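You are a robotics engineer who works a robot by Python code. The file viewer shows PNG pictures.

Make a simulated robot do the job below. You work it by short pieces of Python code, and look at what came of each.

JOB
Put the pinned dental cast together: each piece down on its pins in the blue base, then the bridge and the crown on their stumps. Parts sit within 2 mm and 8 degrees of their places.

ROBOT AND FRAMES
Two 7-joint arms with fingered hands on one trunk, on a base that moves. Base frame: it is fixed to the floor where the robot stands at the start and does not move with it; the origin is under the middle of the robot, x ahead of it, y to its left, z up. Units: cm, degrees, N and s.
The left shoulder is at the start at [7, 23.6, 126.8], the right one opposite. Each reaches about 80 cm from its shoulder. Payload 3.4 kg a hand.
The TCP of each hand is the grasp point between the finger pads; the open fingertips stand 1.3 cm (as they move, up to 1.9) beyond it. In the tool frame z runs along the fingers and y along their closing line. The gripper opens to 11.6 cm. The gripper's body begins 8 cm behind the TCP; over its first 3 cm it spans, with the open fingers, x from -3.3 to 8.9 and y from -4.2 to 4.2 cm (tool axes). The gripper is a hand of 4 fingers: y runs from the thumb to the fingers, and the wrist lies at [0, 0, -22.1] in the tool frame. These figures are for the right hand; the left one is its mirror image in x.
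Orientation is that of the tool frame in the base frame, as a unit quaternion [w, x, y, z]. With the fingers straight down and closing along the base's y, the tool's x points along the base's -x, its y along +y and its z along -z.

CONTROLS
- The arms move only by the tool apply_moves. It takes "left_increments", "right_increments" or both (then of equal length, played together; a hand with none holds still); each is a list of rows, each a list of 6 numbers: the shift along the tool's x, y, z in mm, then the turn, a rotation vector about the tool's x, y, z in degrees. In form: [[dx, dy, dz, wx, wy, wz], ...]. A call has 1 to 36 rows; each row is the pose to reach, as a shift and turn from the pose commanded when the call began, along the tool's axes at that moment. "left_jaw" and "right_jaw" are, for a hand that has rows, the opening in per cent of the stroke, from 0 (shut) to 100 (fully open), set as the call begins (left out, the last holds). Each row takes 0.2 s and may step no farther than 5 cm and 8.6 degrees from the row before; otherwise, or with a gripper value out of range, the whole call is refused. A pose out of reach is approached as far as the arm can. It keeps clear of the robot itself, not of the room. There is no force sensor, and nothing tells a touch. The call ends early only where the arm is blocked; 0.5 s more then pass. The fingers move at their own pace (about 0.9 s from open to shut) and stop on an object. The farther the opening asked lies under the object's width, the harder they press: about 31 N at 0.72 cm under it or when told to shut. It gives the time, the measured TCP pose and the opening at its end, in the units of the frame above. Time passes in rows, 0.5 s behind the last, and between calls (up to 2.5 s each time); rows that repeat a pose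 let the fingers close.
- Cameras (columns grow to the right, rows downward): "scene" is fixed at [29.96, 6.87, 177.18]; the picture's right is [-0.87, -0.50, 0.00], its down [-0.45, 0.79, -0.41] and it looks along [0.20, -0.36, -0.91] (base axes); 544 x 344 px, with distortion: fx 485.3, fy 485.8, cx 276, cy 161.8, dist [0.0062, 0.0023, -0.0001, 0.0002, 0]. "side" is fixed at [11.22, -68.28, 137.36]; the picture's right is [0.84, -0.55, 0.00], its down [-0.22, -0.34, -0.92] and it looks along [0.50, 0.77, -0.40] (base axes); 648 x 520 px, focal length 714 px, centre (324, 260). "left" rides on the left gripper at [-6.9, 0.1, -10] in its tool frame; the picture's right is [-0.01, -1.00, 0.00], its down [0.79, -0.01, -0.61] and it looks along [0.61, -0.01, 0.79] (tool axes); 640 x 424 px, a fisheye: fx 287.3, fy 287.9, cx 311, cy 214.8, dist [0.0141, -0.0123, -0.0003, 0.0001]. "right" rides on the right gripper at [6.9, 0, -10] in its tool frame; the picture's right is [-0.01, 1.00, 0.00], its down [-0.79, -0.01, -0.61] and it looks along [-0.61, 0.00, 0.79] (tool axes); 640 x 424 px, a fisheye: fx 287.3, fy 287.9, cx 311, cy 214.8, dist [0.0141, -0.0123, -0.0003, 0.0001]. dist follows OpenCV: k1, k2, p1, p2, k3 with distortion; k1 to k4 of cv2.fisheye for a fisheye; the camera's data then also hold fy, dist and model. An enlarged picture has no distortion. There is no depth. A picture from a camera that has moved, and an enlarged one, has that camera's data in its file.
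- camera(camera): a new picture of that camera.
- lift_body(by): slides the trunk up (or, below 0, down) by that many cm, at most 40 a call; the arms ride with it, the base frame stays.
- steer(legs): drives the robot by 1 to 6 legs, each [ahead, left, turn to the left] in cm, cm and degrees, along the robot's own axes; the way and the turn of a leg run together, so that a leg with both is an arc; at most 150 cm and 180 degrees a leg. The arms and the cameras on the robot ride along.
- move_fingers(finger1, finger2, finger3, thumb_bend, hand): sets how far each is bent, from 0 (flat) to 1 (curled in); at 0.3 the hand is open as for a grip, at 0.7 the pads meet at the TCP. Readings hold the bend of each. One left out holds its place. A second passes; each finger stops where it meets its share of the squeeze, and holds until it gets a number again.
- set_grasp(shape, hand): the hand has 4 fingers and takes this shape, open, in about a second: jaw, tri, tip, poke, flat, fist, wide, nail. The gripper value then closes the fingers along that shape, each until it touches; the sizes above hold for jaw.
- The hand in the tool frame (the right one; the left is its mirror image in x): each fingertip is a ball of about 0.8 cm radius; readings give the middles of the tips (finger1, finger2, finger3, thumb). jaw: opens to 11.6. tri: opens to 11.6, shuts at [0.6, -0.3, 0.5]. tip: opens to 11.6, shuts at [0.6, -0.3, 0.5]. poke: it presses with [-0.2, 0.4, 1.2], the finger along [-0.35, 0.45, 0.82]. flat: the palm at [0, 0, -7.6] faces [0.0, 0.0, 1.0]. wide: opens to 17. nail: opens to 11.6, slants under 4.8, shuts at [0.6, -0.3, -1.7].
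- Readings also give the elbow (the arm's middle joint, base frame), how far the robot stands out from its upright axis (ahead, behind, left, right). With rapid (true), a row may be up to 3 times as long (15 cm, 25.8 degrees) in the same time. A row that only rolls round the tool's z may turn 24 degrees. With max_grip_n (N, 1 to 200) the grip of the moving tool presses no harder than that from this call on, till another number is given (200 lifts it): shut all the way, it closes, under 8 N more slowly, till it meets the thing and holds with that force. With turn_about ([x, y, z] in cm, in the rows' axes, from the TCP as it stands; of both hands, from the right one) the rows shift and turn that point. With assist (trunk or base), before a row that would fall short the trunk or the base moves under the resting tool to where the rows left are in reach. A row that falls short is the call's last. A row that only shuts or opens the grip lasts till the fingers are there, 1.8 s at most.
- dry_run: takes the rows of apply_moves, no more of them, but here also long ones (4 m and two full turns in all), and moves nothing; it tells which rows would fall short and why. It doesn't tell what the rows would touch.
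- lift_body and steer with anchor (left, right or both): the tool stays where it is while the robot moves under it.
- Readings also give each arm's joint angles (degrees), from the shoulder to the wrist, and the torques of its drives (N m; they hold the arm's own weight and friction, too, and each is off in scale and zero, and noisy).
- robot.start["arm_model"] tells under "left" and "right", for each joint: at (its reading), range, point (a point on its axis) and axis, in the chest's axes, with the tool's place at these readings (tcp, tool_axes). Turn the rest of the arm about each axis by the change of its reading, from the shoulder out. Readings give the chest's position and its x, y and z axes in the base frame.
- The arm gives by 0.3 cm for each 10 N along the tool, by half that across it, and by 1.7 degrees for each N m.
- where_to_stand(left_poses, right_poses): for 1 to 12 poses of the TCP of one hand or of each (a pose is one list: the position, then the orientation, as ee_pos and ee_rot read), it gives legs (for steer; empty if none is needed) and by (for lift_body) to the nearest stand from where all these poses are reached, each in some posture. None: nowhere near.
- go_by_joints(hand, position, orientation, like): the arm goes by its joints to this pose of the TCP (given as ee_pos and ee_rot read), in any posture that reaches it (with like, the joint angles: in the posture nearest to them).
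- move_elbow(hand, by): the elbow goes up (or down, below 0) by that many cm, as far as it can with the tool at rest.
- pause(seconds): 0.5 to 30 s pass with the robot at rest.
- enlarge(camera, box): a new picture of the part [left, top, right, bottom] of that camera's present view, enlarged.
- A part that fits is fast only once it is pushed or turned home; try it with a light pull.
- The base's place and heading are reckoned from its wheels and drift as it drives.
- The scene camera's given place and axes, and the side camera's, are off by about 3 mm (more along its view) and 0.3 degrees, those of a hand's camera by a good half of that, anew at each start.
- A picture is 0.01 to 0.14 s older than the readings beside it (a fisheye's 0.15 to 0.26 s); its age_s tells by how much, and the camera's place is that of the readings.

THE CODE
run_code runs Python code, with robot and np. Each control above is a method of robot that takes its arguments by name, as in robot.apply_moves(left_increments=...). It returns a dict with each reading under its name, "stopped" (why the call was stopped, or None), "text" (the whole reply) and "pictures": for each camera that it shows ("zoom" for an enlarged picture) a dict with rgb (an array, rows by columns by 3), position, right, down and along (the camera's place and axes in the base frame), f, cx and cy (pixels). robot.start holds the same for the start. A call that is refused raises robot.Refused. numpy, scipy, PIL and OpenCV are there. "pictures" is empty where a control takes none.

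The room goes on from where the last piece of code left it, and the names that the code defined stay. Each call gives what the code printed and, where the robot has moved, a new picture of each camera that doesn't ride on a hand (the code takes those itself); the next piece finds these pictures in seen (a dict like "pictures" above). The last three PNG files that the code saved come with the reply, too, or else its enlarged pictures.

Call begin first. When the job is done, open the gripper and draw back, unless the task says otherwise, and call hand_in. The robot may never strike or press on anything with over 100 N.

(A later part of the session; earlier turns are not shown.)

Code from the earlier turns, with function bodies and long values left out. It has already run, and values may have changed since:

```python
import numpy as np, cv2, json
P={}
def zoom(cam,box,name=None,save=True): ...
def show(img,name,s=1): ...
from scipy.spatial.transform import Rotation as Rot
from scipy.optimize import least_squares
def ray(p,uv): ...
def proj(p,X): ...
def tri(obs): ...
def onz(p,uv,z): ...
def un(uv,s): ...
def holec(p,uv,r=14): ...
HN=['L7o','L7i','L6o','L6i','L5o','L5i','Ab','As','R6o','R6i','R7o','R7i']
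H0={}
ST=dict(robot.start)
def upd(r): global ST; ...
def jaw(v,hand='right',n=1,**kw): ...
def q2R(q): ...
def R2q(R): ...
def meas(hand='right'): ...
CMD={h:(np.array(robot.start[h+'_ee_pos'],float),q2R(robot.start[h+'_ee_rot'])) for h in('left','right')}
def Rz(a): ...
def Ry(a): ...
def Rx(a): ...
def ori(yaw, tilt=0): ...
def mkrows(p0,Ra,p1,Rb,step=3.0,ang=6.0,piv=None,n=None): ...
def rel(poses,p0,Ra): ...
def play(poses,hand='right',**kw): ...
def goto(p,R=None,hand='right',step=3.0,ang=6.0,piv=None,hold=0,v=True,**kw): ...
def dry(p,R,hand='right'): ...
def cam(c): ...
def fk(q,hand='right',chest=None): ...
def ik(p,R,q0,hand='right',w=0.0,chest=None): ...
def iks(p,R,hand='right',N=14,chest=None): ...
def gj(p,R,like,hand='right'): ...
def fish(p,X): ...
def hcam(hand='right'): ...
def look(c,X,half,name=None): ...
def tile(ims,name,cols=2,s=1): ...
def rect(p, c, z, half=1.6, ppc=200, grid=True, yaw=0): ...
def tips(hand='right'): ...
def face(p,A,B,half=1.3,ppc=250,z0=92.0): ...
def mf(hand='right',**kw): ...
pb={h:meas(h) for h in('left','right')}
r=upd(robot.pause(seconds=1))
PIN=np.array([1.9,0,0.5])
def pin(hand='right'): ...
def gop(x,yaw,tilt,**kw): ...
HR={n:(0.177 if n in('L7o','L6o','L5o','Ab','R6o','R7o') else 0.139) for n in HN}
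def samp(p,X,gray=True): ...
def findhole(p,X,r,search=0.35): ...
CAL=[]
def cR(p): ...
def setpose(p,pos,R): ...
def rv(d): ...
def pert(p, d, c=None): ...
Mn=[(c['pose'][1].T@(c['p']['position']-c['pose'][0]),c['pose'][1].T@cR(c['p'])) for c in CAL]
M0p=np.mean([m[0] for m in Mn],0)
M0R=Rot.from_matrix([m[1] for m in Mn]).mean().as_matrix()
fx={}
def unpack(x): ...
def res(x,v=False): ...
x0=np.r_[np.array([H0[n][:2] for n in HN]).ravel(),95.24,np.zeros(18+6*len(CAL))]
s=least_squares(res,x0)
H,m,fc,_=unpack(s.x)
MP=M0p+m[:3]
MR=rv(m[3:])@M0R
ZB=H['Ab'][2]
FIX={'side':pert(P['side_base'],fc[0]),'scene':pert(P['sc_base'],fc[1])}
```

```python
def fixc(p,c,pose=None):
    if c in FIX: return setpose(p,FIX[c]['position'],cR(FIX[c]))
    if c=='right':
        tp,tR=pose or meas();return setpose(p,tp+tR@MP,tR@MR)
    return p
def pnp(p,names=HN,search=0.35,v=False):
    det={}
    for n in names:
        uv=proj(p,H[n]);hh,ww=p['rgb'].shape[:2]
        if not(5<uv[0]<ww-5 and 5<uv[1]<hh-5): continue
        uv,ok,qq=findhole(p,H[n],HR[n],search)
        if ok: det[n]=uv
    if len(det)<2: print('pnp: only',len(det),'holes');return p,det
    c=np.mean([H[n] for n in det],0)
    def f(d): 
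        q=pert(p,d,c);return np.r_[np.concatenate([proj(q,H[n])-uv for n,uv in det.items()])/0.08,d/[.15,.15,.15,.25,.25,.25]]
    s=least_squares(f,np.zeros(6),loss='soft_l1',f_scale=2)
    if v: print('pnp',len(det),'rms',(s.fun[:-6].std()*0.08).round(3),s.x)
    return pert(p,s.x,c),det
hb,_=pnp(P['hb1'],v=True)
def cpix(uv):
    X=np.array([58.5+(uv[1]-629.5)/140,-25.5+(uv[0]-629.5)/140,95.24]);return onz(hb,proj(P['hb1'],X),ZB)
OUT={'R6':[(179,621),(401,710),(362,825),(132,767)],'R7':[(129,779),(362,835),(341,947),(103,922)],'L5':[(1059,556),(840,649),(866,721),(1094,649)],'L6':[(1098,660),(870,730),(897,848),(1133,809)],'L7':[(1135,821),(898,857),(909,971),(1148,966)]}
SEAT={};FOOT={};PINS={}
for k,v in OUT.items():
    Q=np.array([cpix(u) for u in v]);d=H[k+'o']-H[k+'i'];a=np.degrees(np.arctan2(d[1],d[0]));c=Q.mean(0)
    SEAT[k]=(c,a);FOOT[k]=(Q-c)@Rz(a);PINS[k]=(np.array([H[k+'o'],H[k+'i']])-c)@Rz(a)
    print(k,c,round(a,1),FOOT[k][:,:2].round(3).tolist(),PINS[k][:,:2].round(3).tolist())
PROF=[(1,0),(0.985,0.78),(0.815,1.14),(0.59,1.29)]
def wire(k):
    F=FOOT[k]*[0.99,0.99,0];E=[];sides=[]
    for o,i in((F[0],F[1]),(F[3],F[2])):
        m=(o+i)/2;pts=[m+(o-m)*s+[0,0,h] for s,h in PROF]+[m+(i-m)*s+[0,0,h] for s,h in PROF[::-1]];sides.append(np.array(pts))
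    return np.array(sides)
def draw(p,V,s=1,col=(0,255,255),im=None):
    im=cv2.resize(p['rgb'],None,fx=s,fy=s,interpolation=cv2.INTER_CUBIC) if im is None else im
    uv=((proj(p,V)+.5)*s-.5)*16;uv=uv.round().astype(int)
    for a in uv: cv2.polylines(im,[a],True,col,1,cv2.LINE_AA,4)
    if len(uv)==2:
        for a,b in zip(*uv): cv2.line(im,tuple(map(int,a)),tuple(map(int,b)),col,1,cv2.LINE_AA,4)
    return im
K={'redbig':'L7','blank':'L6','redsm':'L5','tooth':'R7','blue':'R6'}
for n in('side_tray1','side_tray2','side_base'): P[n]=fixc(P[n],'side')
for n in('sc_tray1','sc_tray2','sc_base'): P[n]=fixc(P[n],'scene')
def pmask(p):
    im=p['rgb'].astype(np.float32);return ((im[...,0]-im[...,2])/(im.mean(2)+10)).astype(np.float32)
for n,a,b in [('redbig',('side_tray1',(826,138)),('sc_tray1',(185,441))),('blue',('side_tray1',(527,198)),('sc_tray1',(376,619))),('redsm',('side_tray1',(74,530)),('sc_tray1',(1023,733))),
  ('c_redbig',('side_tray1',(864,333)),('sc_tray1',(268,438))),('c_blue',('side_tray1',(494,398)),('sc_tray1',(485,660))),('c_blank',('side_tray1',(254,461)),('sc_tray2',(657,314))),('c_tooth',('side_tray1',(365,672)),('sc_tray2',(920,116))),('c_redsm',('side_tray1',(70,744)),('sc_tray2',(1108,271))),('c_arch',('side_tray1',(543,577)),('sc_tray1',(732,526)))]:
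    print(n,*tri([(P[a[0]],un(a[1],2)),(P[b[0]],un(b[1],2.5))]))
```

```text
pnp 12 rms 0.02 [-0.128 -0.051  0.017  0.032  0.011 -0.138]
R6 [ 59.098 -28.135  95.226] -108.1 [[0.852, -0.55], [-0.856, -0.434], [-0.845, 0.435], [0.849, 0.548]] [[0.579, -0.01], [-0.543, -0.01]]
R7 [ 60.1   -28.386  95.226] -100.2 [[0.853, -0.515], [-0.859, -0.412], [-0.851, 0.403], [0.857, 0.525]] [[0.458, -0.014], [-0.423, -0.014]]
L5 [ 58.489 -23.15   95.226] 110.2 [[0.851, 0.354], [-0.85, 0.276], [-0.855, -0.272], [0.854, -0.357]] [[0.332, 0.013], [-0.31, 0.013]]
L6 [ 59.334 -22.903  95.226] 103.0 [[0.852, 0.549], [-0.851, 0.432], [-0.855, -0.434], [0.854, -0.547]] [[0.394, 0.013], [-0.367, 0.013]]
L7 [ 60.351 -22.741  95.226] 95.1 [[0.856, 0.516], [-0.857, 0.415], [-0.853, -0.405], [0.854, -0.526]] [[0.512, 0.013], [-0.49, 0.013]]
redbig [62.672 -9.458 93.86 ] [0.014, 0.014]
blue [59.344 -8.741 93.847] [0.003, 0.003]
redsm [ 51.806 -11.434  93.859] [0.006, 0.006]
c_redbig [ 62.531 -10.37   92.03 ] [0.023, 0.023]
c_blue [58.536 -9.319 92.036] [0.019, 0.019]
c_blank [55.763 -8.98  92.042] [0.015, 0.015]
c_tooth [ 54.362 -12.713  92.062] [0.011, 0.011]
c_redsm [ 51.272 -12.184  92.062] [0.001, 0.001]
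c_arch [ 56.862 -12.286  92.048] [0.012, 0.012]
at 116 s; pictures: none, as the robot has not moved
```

```python
HW={'R6':(0.549,0.434),'L6':(0.549,0.434),'R7':(0.52,0.409),'L7':(0.52,0.409),'L5':(0.355,0.274)}
for k,(a,b) in HW.items():
    FOOT[k]=np.array([[.853,a,0],[-.853,b,0],[-.853,-b,0],[.853,-a,0]]);c=(H[k+'o']+H[k+'i'])/2;SEAT[k]=(c,SEAT[k][1]);PINS[k]=(np.array([H[k+'o'],H[k+'i']])-c)@Rz(SEAT[k][1])
ZT=92.04
from scipy.spatial import ConvexHull
def place(V,c,R): return V@R.T+c
def edgefit(views,V,c,R,dof=(0,1,5),rng=(0.15,0.08,0.04,0.03),v=True,prior=None):
    Vf=V.reshape(-1,3);c=np.array(c,float)
    for rr in rng:
        obs=[]
        for p in views:
            W=place(Vf,c,R);uv=proj(p,W);hv=ConvexHull(uv).vertices;cen=uv.mean(0)
            ppc=p['f']/((c-p['position'])@p['along']);im=cv2.GaussianBlur(p['rgb'].astype(np.float32),(0,0),0.8)
            for a,b in zip(hv,np.roll(hv,-1)):
                L=np.linalg.norm(uv[b]-uv[a]);nn=(uv[b]-uv[a])[::-1]*[1,-1]/L
                if nn@(uv[a]-cen)<0: nn=-nn
                m=int(L/ppc/0.05)
                for t in (np.arange(m)+.5)/max(m,1):
                    X=Vf[a]*(1-t)+Vf[b]*t;u=proj(p,R@X+c);ss=np.arange(-rr*ppc-1,rr*ppc+1.01,0.25)
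                    q=(u+ss[:,None]*nn).astype(np.float32)[None]
                    g=cv2.remap(im,q[...,0],q[...,1],cv2.INTER_CUBIC)[0];y=g[:,0]-g[:,2]
                    dy=-(y[4:]-y[:-4]);i=np.argmax(dy)
                    if dy[i]>4 and 0<i<len(dy)-1: obs.append((p,X,u+ss[i+2]*nn,nn/ppc))
        def ap(d):
            e=np.zeros(6);e[list(dof)]=d;return c+e[:3],rv(e[3:])@R
        def f(d):
            cc,RR=ap(d);return np.array([(proj(p,RR@X+cc)-u)@nn for p,X,u,nn in obs])
        s=least_squares(f,np.zeros(len(dof)),loss='cauchy',f_scale=rr/3,x_scale=[0.1 if i<3 else 3 for i in dof]);c,R=ap(s.x)
    if v: print('fit n',len(obs),'med',np.median(np.abs(s.fun)).round(4),'bias',np.median(s.fun).round(4),c,Rot.from_matrix(R).as_euler('ZYX',degrees=True))
    return c,R
init={'redbig':([62.68,-9.46],105),'blue':([59.34,-8.74],-113),'redsm':([51.8,-11.43],71),'blank':([56.0,-8.04],-72),'tooth':([55.17,-12.12],61)}
TR={};ims=[]
for n,(c,a) in init.items():
    vs=[P['side_tray1'] if n!='redsm' else P['side_tray2'],P['sc_tray1'] if n=='redbig' else P['sc_tray2']]
    c,R=edgefit(vs,wire(K[n]),[*c,ZT],Rz(a),dof=(0,1,2,5));TR[n]=(c,np.degrees(np.arctan2(R[1,0],R[0,0])))
    for p in vs:
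        im=draw(p,place(wire(K[n]),c,R),3);u=((proj(p,c+[0,0,.9])+.5)*3).astype(int);im=np.pad(im,((160,160),(160,160),(0,0)));ims.append(im[u[1]:u[1]+320,u[0]:u[0]+320])
tile(ims,'a',4)
```

```text
fit n 197 med 0.011 bias -0.0022 [62.691 -9.466 92.051] [105.437   0.      0.   ]
fit n 182 med 0.0071 bias -0.0022 [59.362 -8.739 92.035] [-111.866    0.       0.   ]
fit n 183 med 0.0072 bias -0.0011 [ 51.809 -11.456  92.047] [71.383  0.     0.   ]
fit n 190 med 0.0078 bias -0.0062 [56.021 -8.022 92.057] [-71.541   0.      0.   ]
fit n 180 med 0.0059 bias -0.0015 [ 55.14  -12.168  92.053] [60.874  0.     0.   ]
at 116 s; pictures: a.png
```

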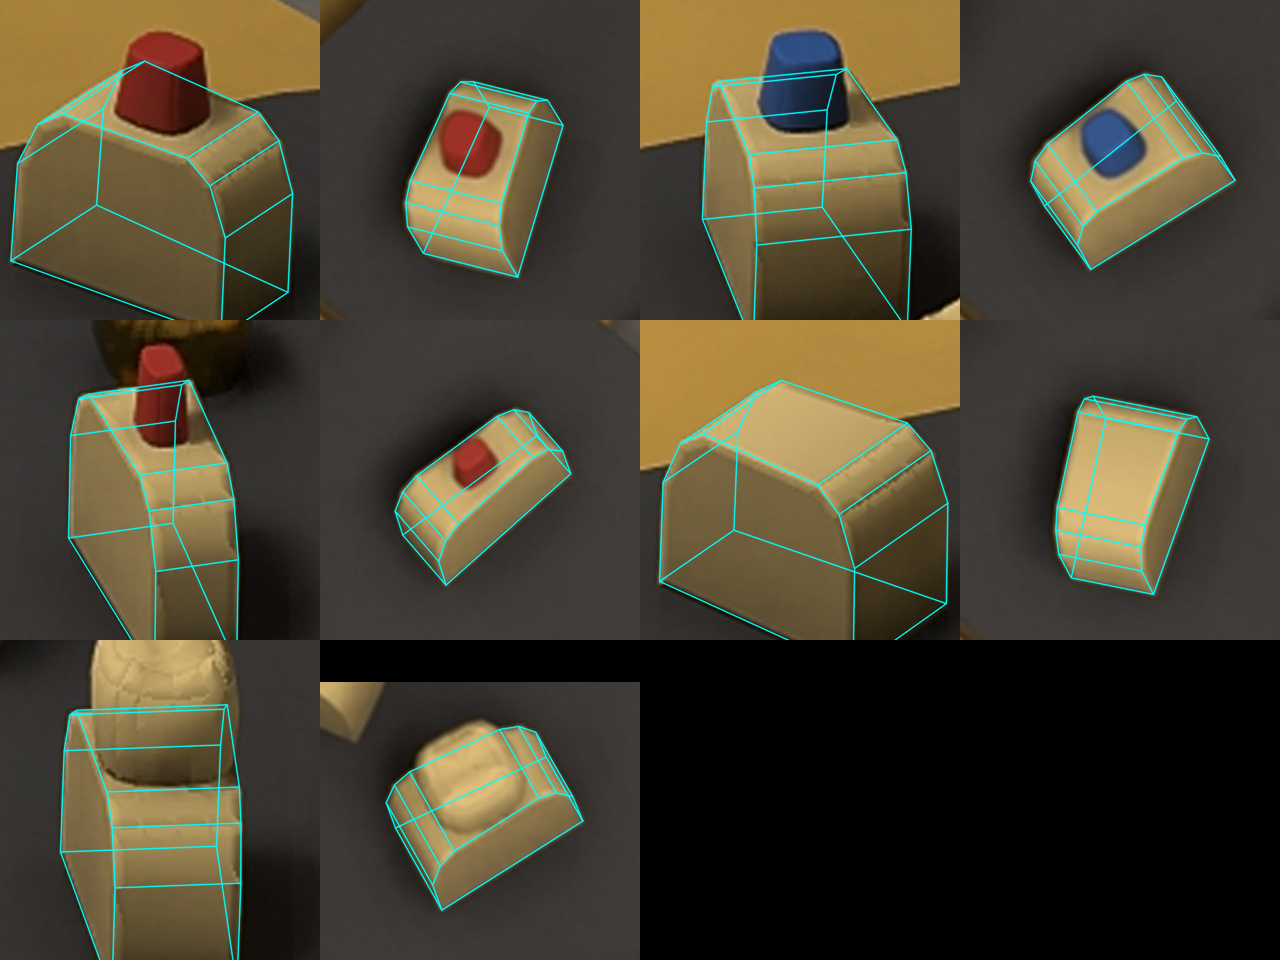

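```python
def see(c,X,half): return fixc(look(c,X,half),c)
def toolpose(p):  # tool pose from a registered right-camera picture
    tR=cR(p)@MR.T;return p['position']-tR@MP,tR
def circ(p,X,r,n=60):
    d=X-p['position'];L=np.linalg.norm(d);d/=L;a=np.cross(d,[0,0,1.]);a/=np.linalg.norm(a);b=np.cross(d,a)
    t=np.linspace(0,2*np.pi,n,endpoint=False);return (X-d*r*r/L+r*np.sqrt(1-(r/L)**2)*(np.cos(t)[:,None]*a+np.sin(t)[:,None]*b))[None]
gop([61,-25.5,97.8],5,20,hold=3)
mf(finger1=0.62,thumb_bend=0.62);upd(robot.pause(seconds=0.6))
z,_=pnp(see('right',pin()-[0,0,1],85),v=True);sd=see('side',pin(),54)
tp,tR=toolpose(z);print('pinch true',tp+tR@PIN,'reading',pin())
i1=i2=None
for y in(1.98,-1.98):
    X=tp+tR@[1.9,y,0.5];i1=draw(z,circ(z,X,0.8),2,im=i1);i2=draw(sd,circ(sd,X,0.8),2,im=i2)
show(i1,'a');show(i2,'b');P['fz']=z;P['fs']=sd
```

```text
right at [ 62.6  -25.23  98.99] err [-0.008  0.129  0.07 ] [-0.098  0.279  0.108] q [83.7, 66.8, -96.2, 99.2, 75.0, -61.3, -58.6]
{'finger1': 0.62, 'thumb_bend': 0.62} w 2.39 [[1.9, 2.02, 0.4], [-1.85, 1.91, -1.7], [-1.83, -1.93, -1.62], [1.94, -1.97, 0.36]] [0.62, 0.67, 0.67, 0.62]
pnp 10 rms 0.032 [-0.028 -0.067 -0.024 -0.011 -0.072  0.063]
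pinch true [ 60.986 -25.43   97.867] reading [ 61.017 -25.366  97.888]
at 119 s; pictures: scene, side, a.png, b.png
```

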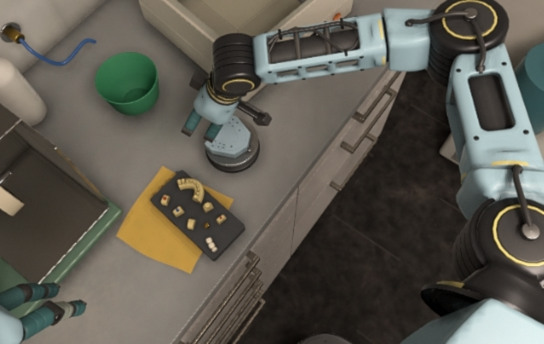

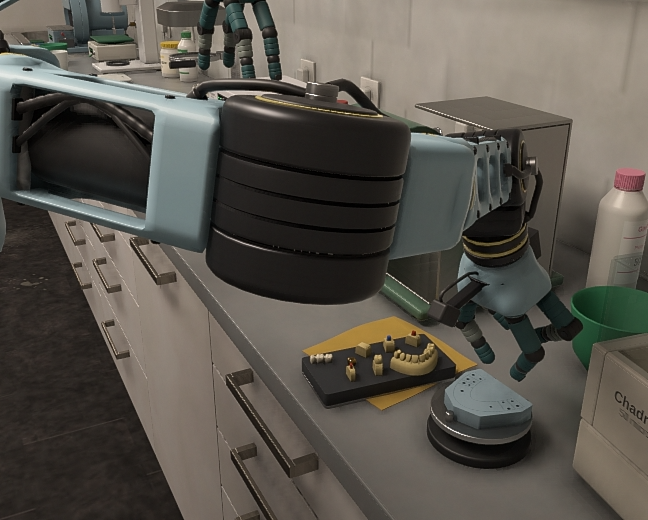

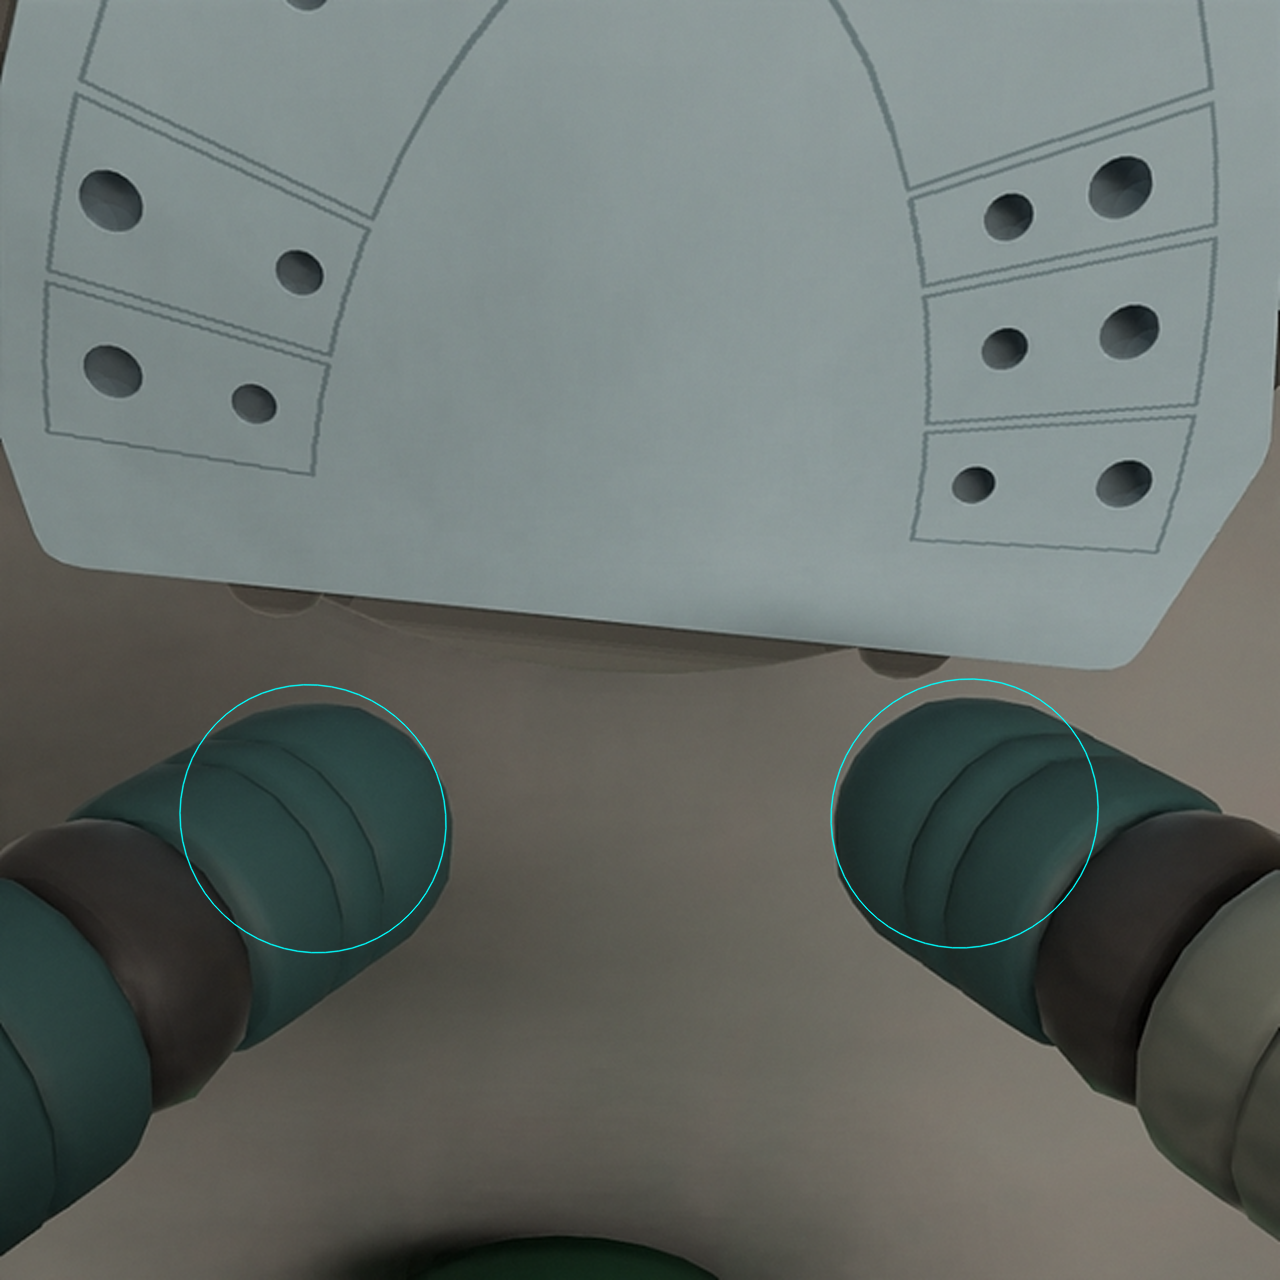

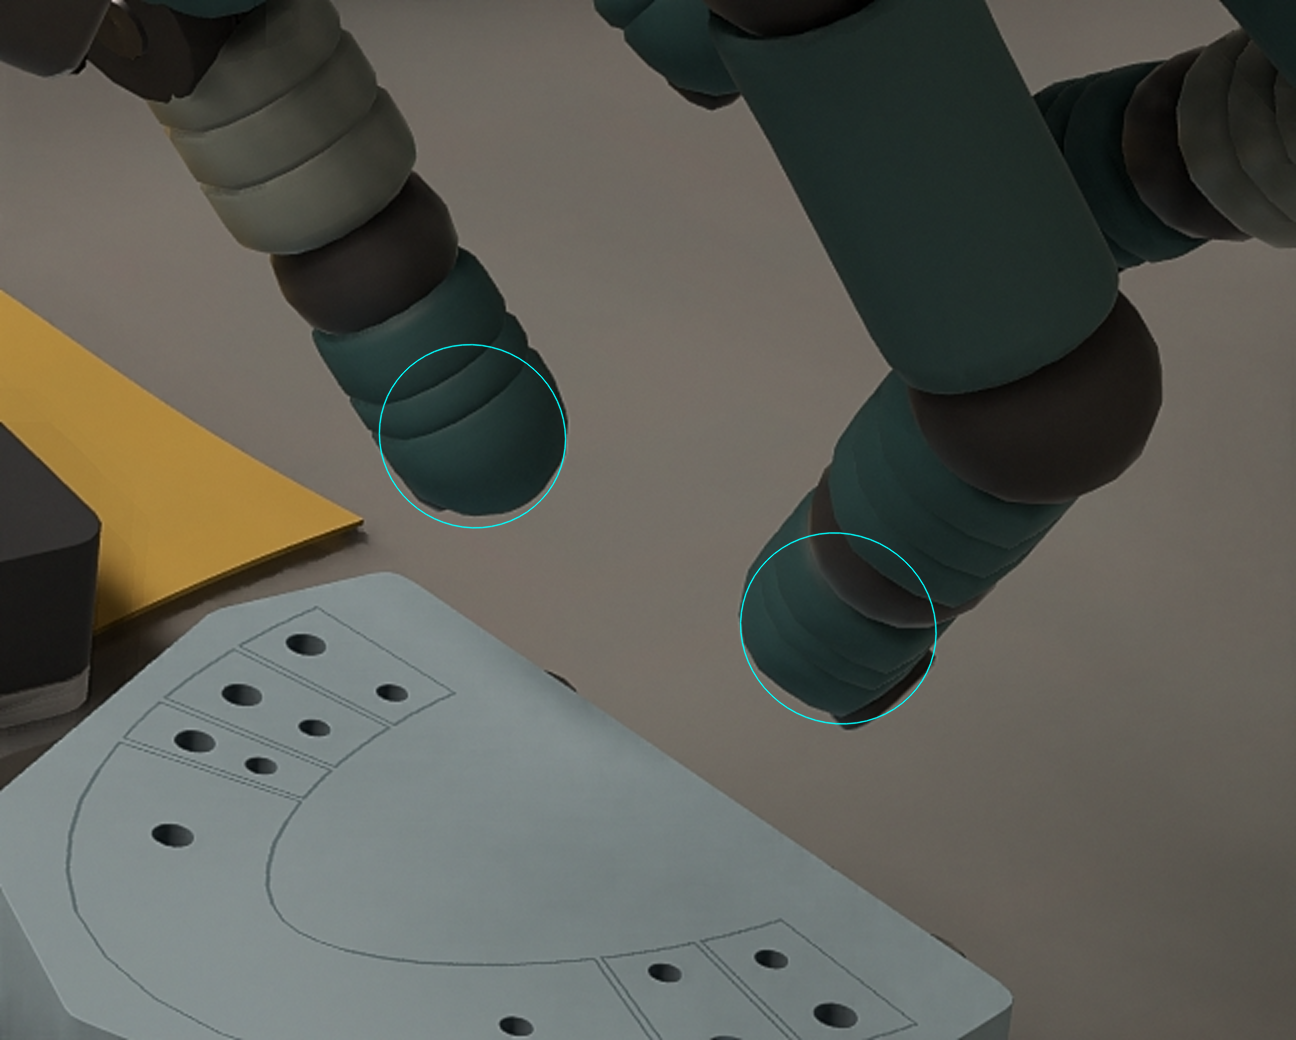

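```python
PIN=np.array([1.86,0.015,0.40])
p=P['sc_tray1']
for nm,uv in [('archR inner',(428,325)),('archL inner',(601,455)),('archL outer',(732,526))]: print(nm,onz(p,un(uv,2.5),ZT))
i1=rect(P['sc_tray1'],[58,-10.5],ZT,7,90);i2=rect(P['sc_tray2'],[58,-10.5],ZT,7,90)
im=np.where(i1.sum(2,keepdims=True)>0,i1,i2).copy()
for n,(c,a) in TR.items():
    for s_ in(1,-1):
        X=c+s_*2.0*Rz(a)[:,0];cv2.circle(im,(int(629.5+(X[1]+10.5)*90),int(629.5+(X[0]-58)*90)),72,(255,0,255),1)
show(im,'a')
gop([57,-20,104],5,20,v=False)
b1=fixc(zoom('side',[488,280,648,520]),'side');b2=fixc(zoom('scene',[130,0,360,130]),'scene');P['b1']=b1;P['b2']=b2
show(b1,'b',1.5);show(b2,'c',2)
```

```text
archR inner [ 61.636 -12.597  92.04 ]
archL inner [ 58.784 -12.245  92.04 ]
archL outer [ 56.853 -12.282  92.04 ]
at 120 s; pictures: scene, side, a.png, b.png, c.png
```

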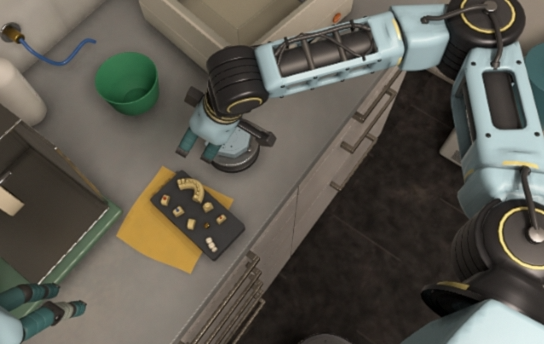

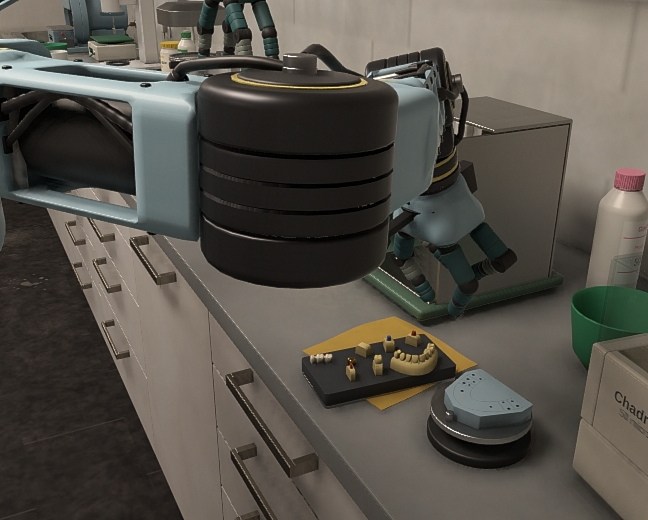

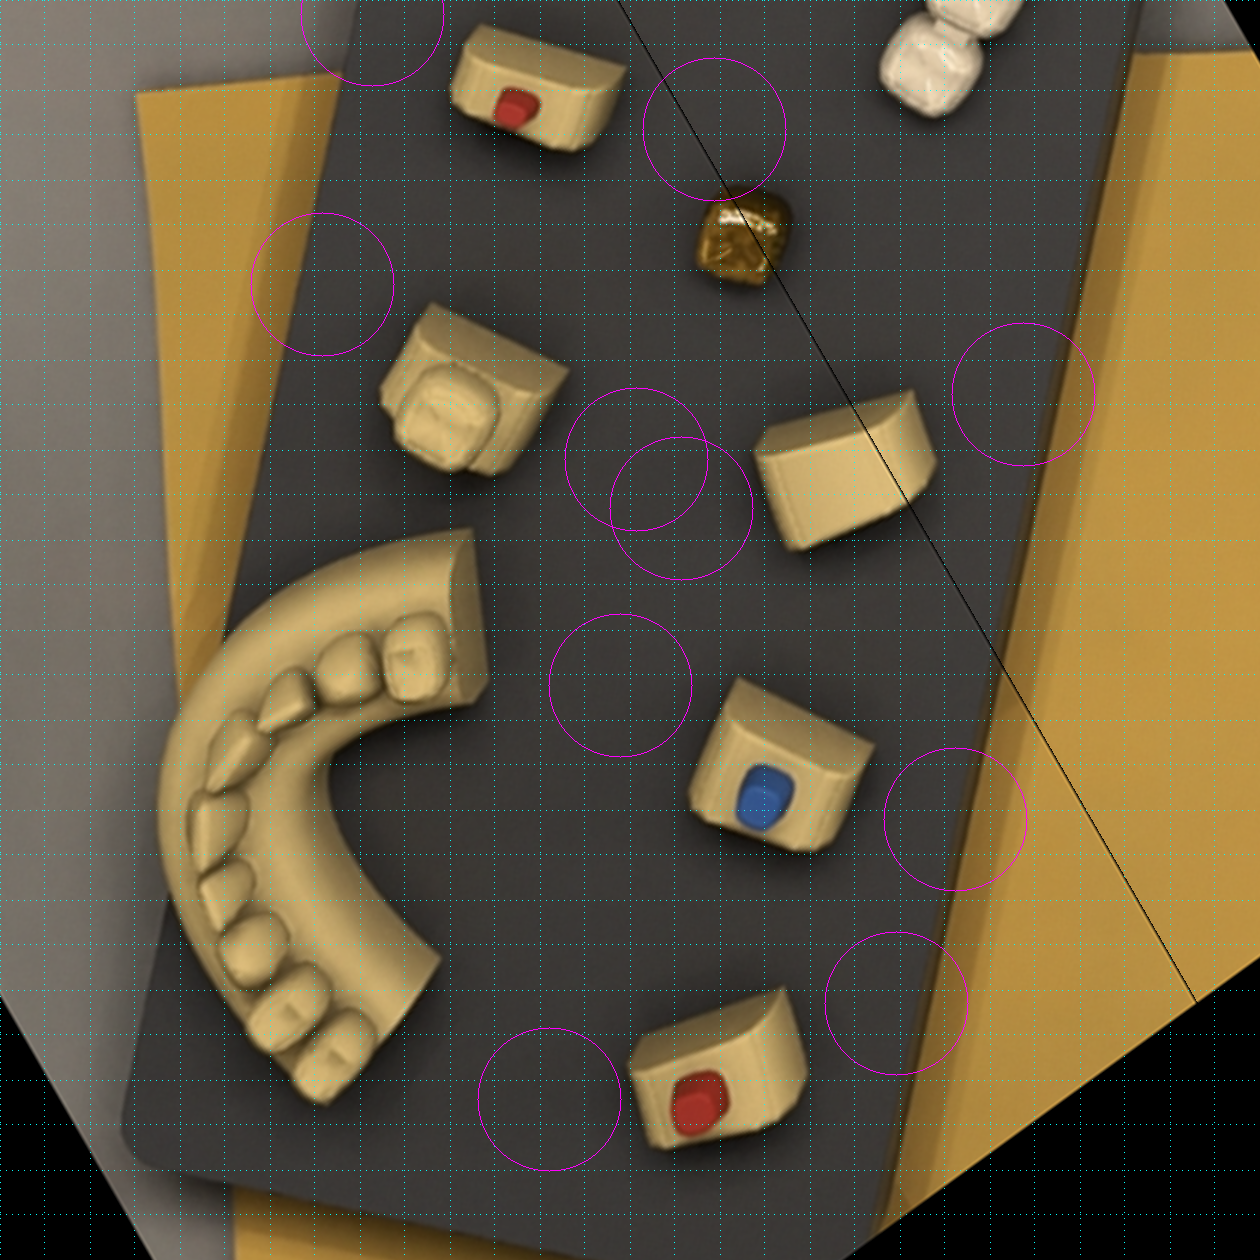

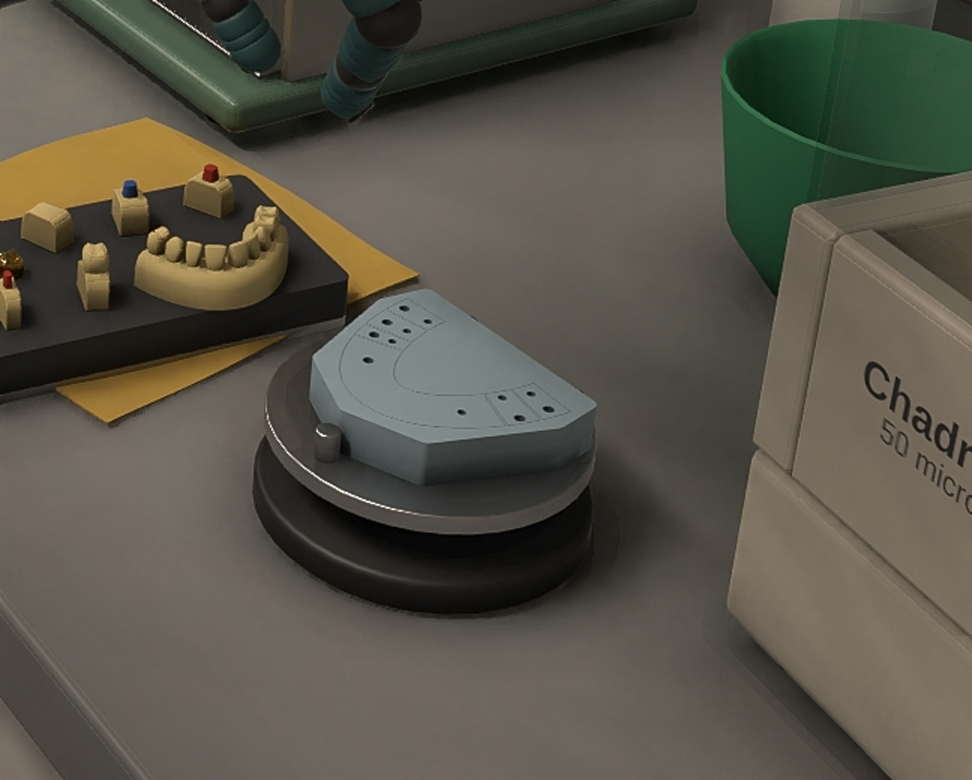

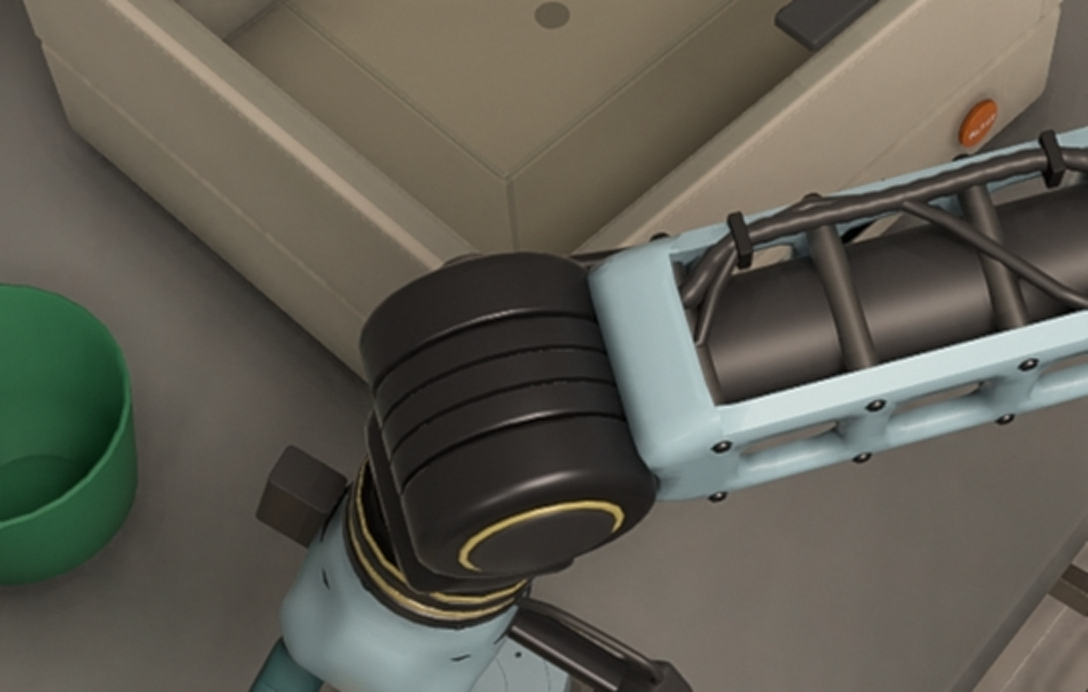

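```python
def cmdpin(): p,R=CMD['right'];return p+R@PIN
def nudge(d=(0,0,0),rot=(0,0,0),about=None,n=None,hold=3,step=0.5,**kw):
    p0,Ra=CMD['right'];c=cmdpin() if about is None else np.array(about,float);Q=rv(np.array(rot,float))
    p1=c+Q@(p0-c)+np.array(d,float);ps=mkrows(p0,Ra,p1,Q@Ra,step,3.0,PIN,n);play(ps+[ps[-1]]*hold,**kw)
def piecefit(n,half=50,dof=(0,1),name='a'):
    c,a=TR[n];z=see('right',c+[0,0,.8],half);c2,R2=edgefit([z],wire(K[n]),c,Rz(a),dof=dof,v=False)
    d=Rz(a).T@(pin()-c2);print('piece seen shift',c2-c,'pinch in piece frame (out,side,up)',d)
    return z,c2,R2
c,a=TR['redbig'];mf(finger1=0.61,thumb_bend=0.61)
gop(c+[0,0,6],a-90,25,v=False);gop(c+[0,0,2.6],a-90,25,hold=3,step=1.5)
z,c2,R2=piecefit('redbig')
gop(c+[0,0,1.3]+(c2-c)-(pin()-cmdpin()),a-90,25,hold=3,step=0.5)
z,c2,R2=piecefit('redbig',60)
show(draw(z,place(wire('L7'),c2,R2),1.5),'a');show(see('side',c+[0,0,1],54),'b',1.5)
```

```text
{'finger1': 0.61, 'thumb_bend': 0.61} w 2.73 [[1.96, 2.14, 0.49], [-1.85, 1.91, -1.7], [-1.83, -1.93, -1.62], [1.9, -2.09, 0.44]] [0.61, 0.67, 0.67, 0.6]
right at [64.24 -8.9  95.81] err [0.083 0.177 0.01 ] [ 0.091 -0.058  0.125] q [79.1, 46.9, -97.2, 99.4, 61.6, -57.5, -44.2]
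piece seen shift [0.021 0.011 0.   ] pinch in piece frame (out,side,up) [ 0.142 -0.105  2.608]
right at [64.23 -9.21 94.5 ] err [0.137 0.032 0.008] [ 0.091 -0.058  0.125] q [77.7, 46.8, -97.7, 98.6, 60.4, -56.1, -44.0]
piece seen shift [ 0.089 -0.066  0.   ] pinch in piece frame (out,side,up) [-0.062  0.032  1.298]
at 126 s; pictures: scene, side, a.png, b.png
```

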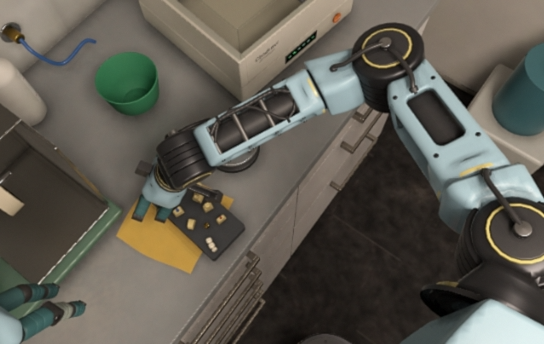

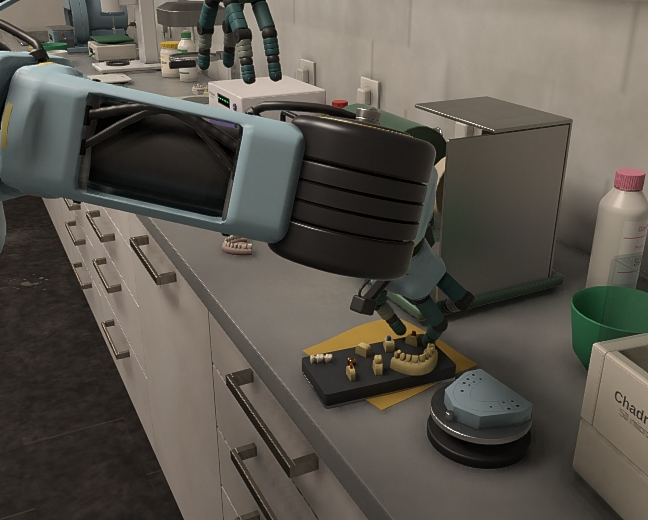

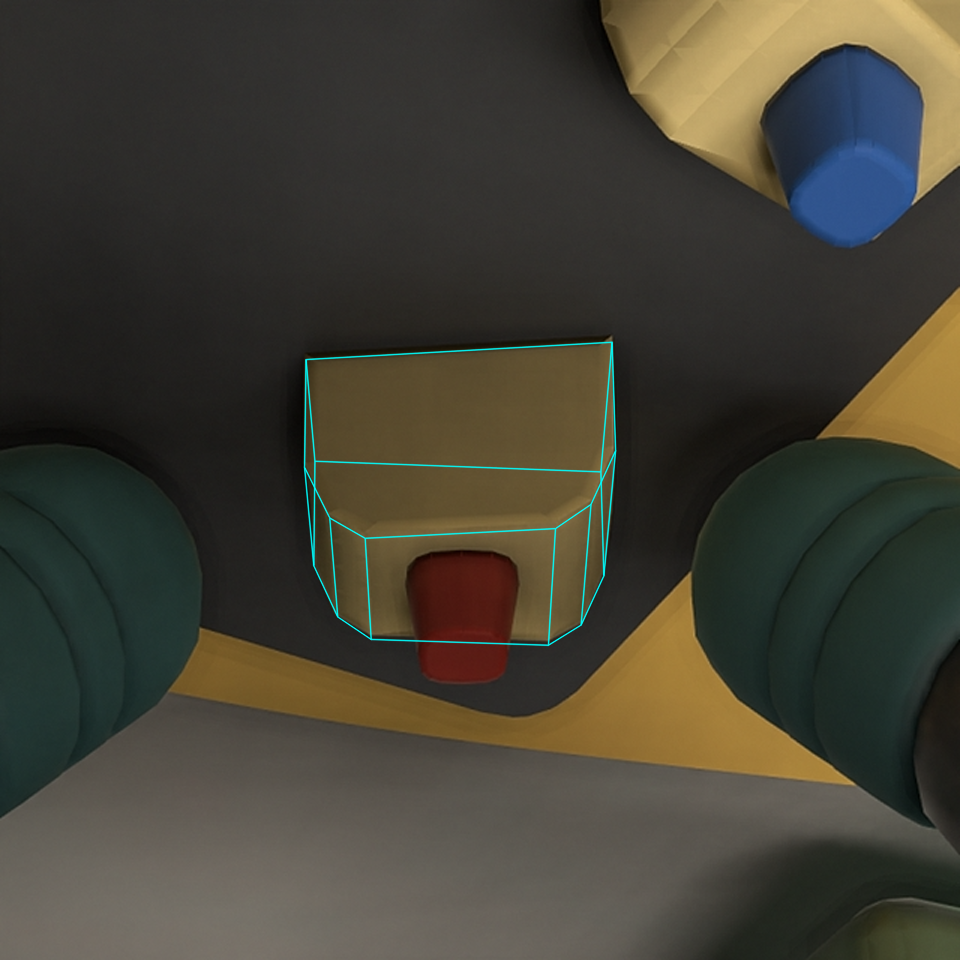

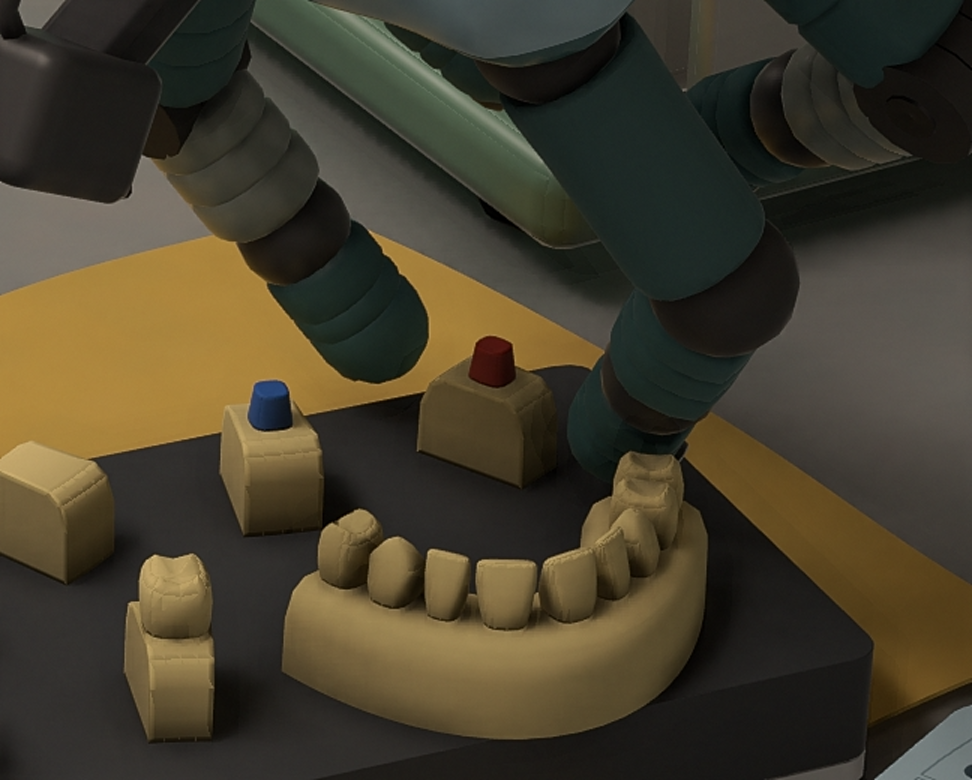

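```python
def align(n,h,half=60,side=0.0):
    z,c2,R2=piecefit(n,half);tgt=c2+Rz(TR[n][1])@[0,side,h];nudge(tgt-pin());return piecefit(n,half)
z,c2,R2=align('redbig',0.97)
mf(finger1=0.63,thumb_bend=0.63);i1=see('right',c+[0,0,.8],50)
mf(finger1=0.66,thumb_bend=0.66);z,c2,R2=piecefit('redbig',50)
tile([i1,draw(z,place(wire('L7'),c2,R2),1)],'a');show(see('side',c+[0,0,1],54),'b',1.5)
```

```text
piece seen shift [ 0.087 -0.066  0.   ] pinch in piece frame (out,side,up) [-0.062  0.03   1.298]
piece seen shift [-0.084 -0.12   0.   ] pinch in piece frame (out,side,up) [-0.008  0.066  1.078]
{'finger1': 0.63, 'thumb_bend': 0.63} w 2.25 [[1.93, 1.71, 0.54], [-1.85, 1.91, -1.7], [-1.83, -1.93, -1.62], [1.78, -2.0, 0.52]] [0.64, 0.67, 0.67, 0.62]
{'finger1': 0.66, 'thumb_bend': 0.66} w 1.32 [[1.76, 1.38, 0.44], [-1.85, 1.91, -1.7], [-1.83, -1.93, -1.62], [1.64, -1.4, 0.39]] [0.66, 0.67, 0.67, 0.65]
piece seen shift [0.012 0.095 0.   ] pinch in piece frame (out,side,up) [-0.024  0.055  1.088]
at 129 s; pictures: scene, side, a.png, b.png
```

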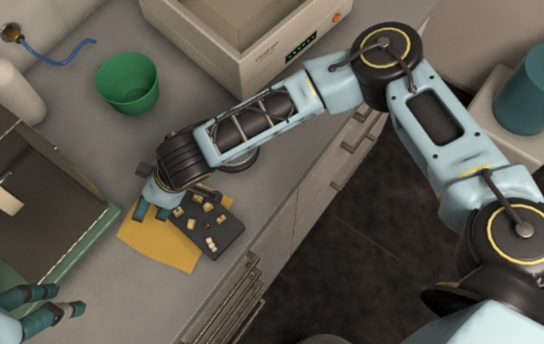

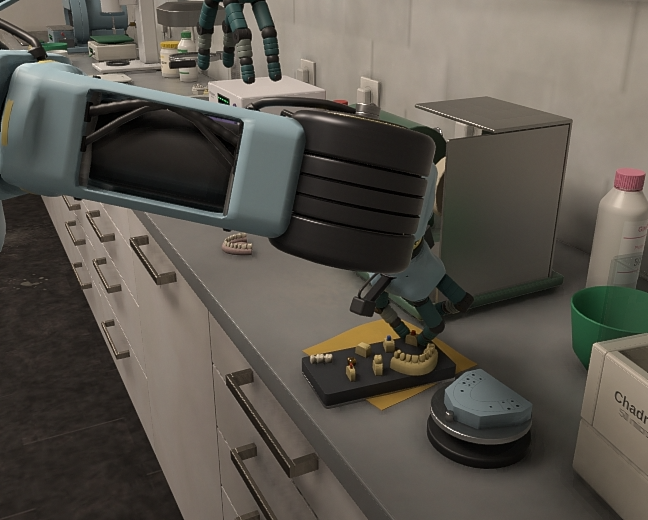

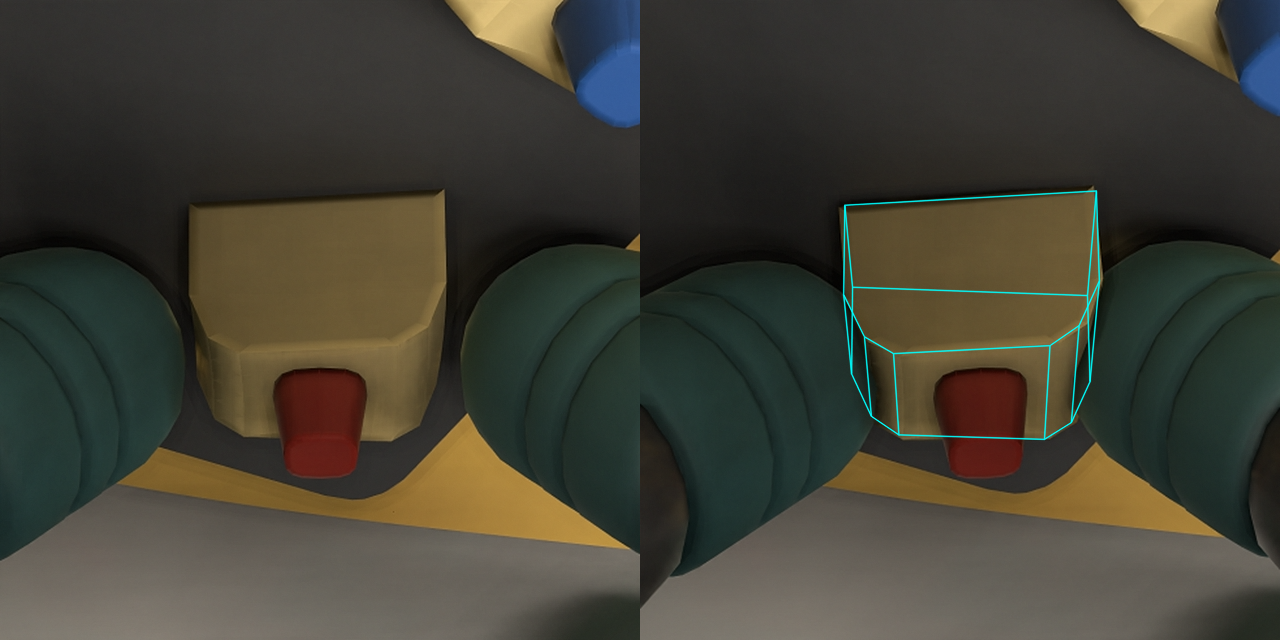

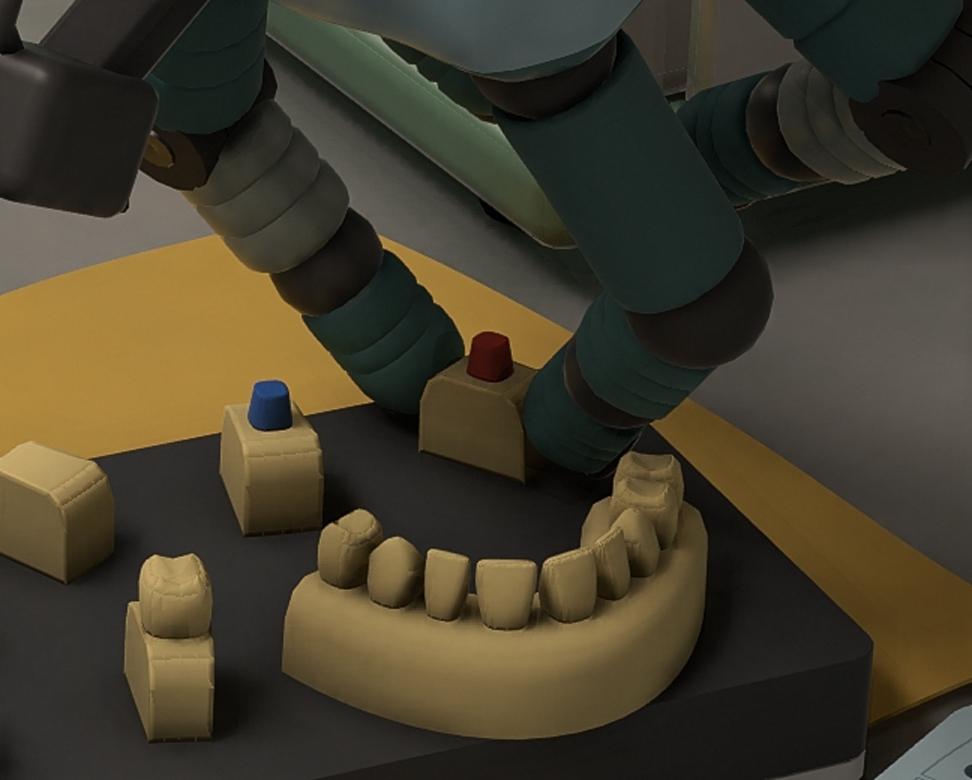

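```python
def ft(): print('tips',ST['right_fingertips'][0],ST['right_fingertips'][3],'pin',pin(),'err',pin()-cmdpin(),'tq',ST['right_joint torques'])
ft()
ims=[];sds=[]
for dz in(0.3,0.4,0.7):
    nudge((0,0,dz),step=0.15);ft();ims.append(see('right',pin()-[0,0,.5],50));sds.append(see('side',c+[0,0,1],54))
tile(ims+[],'a',3);tile(sds,'b',3)
```

```text
tips [1.76, 1.38, 0.44] [1.64, -1.4, 0.39] pin [62.656 -9.409 93.139] err [0.016 0.154 0.123] tq [9.68, 0.64, 4.26, 0.49, -0.07, -0.01, -0.04]
tips [1.92, 1.54, 0.55] [1.89, -1.4, 0.5] pin [62.696 -9.531 93.289] err [ 0.056  0.033 -0.026] tq [11.66, 0.4, 5.28, 0.42, -0.13, 0.18, -0.06]
tips [1.89, 1.3, 0.51] [1.79, -1.42, 0.45] pin [62.866 -9.481 93.629] err [ 0.226  0.083 -0.086] tq [11.64, 0.41, 5.51, 0.57, -0.19, 0.23, -0.04]
tips [1.89, 1.3, 0.51] [1.79, -1.42, 0.45] pin [62.786 -9.521 94.319] err [ 0.146  0.043 -0.096] tq [11.93, 0.07, 5.72, 0.27, -0.14, 0.13, -0.05]
at 134 s; pictures: scene, side, a.png, b.png
```

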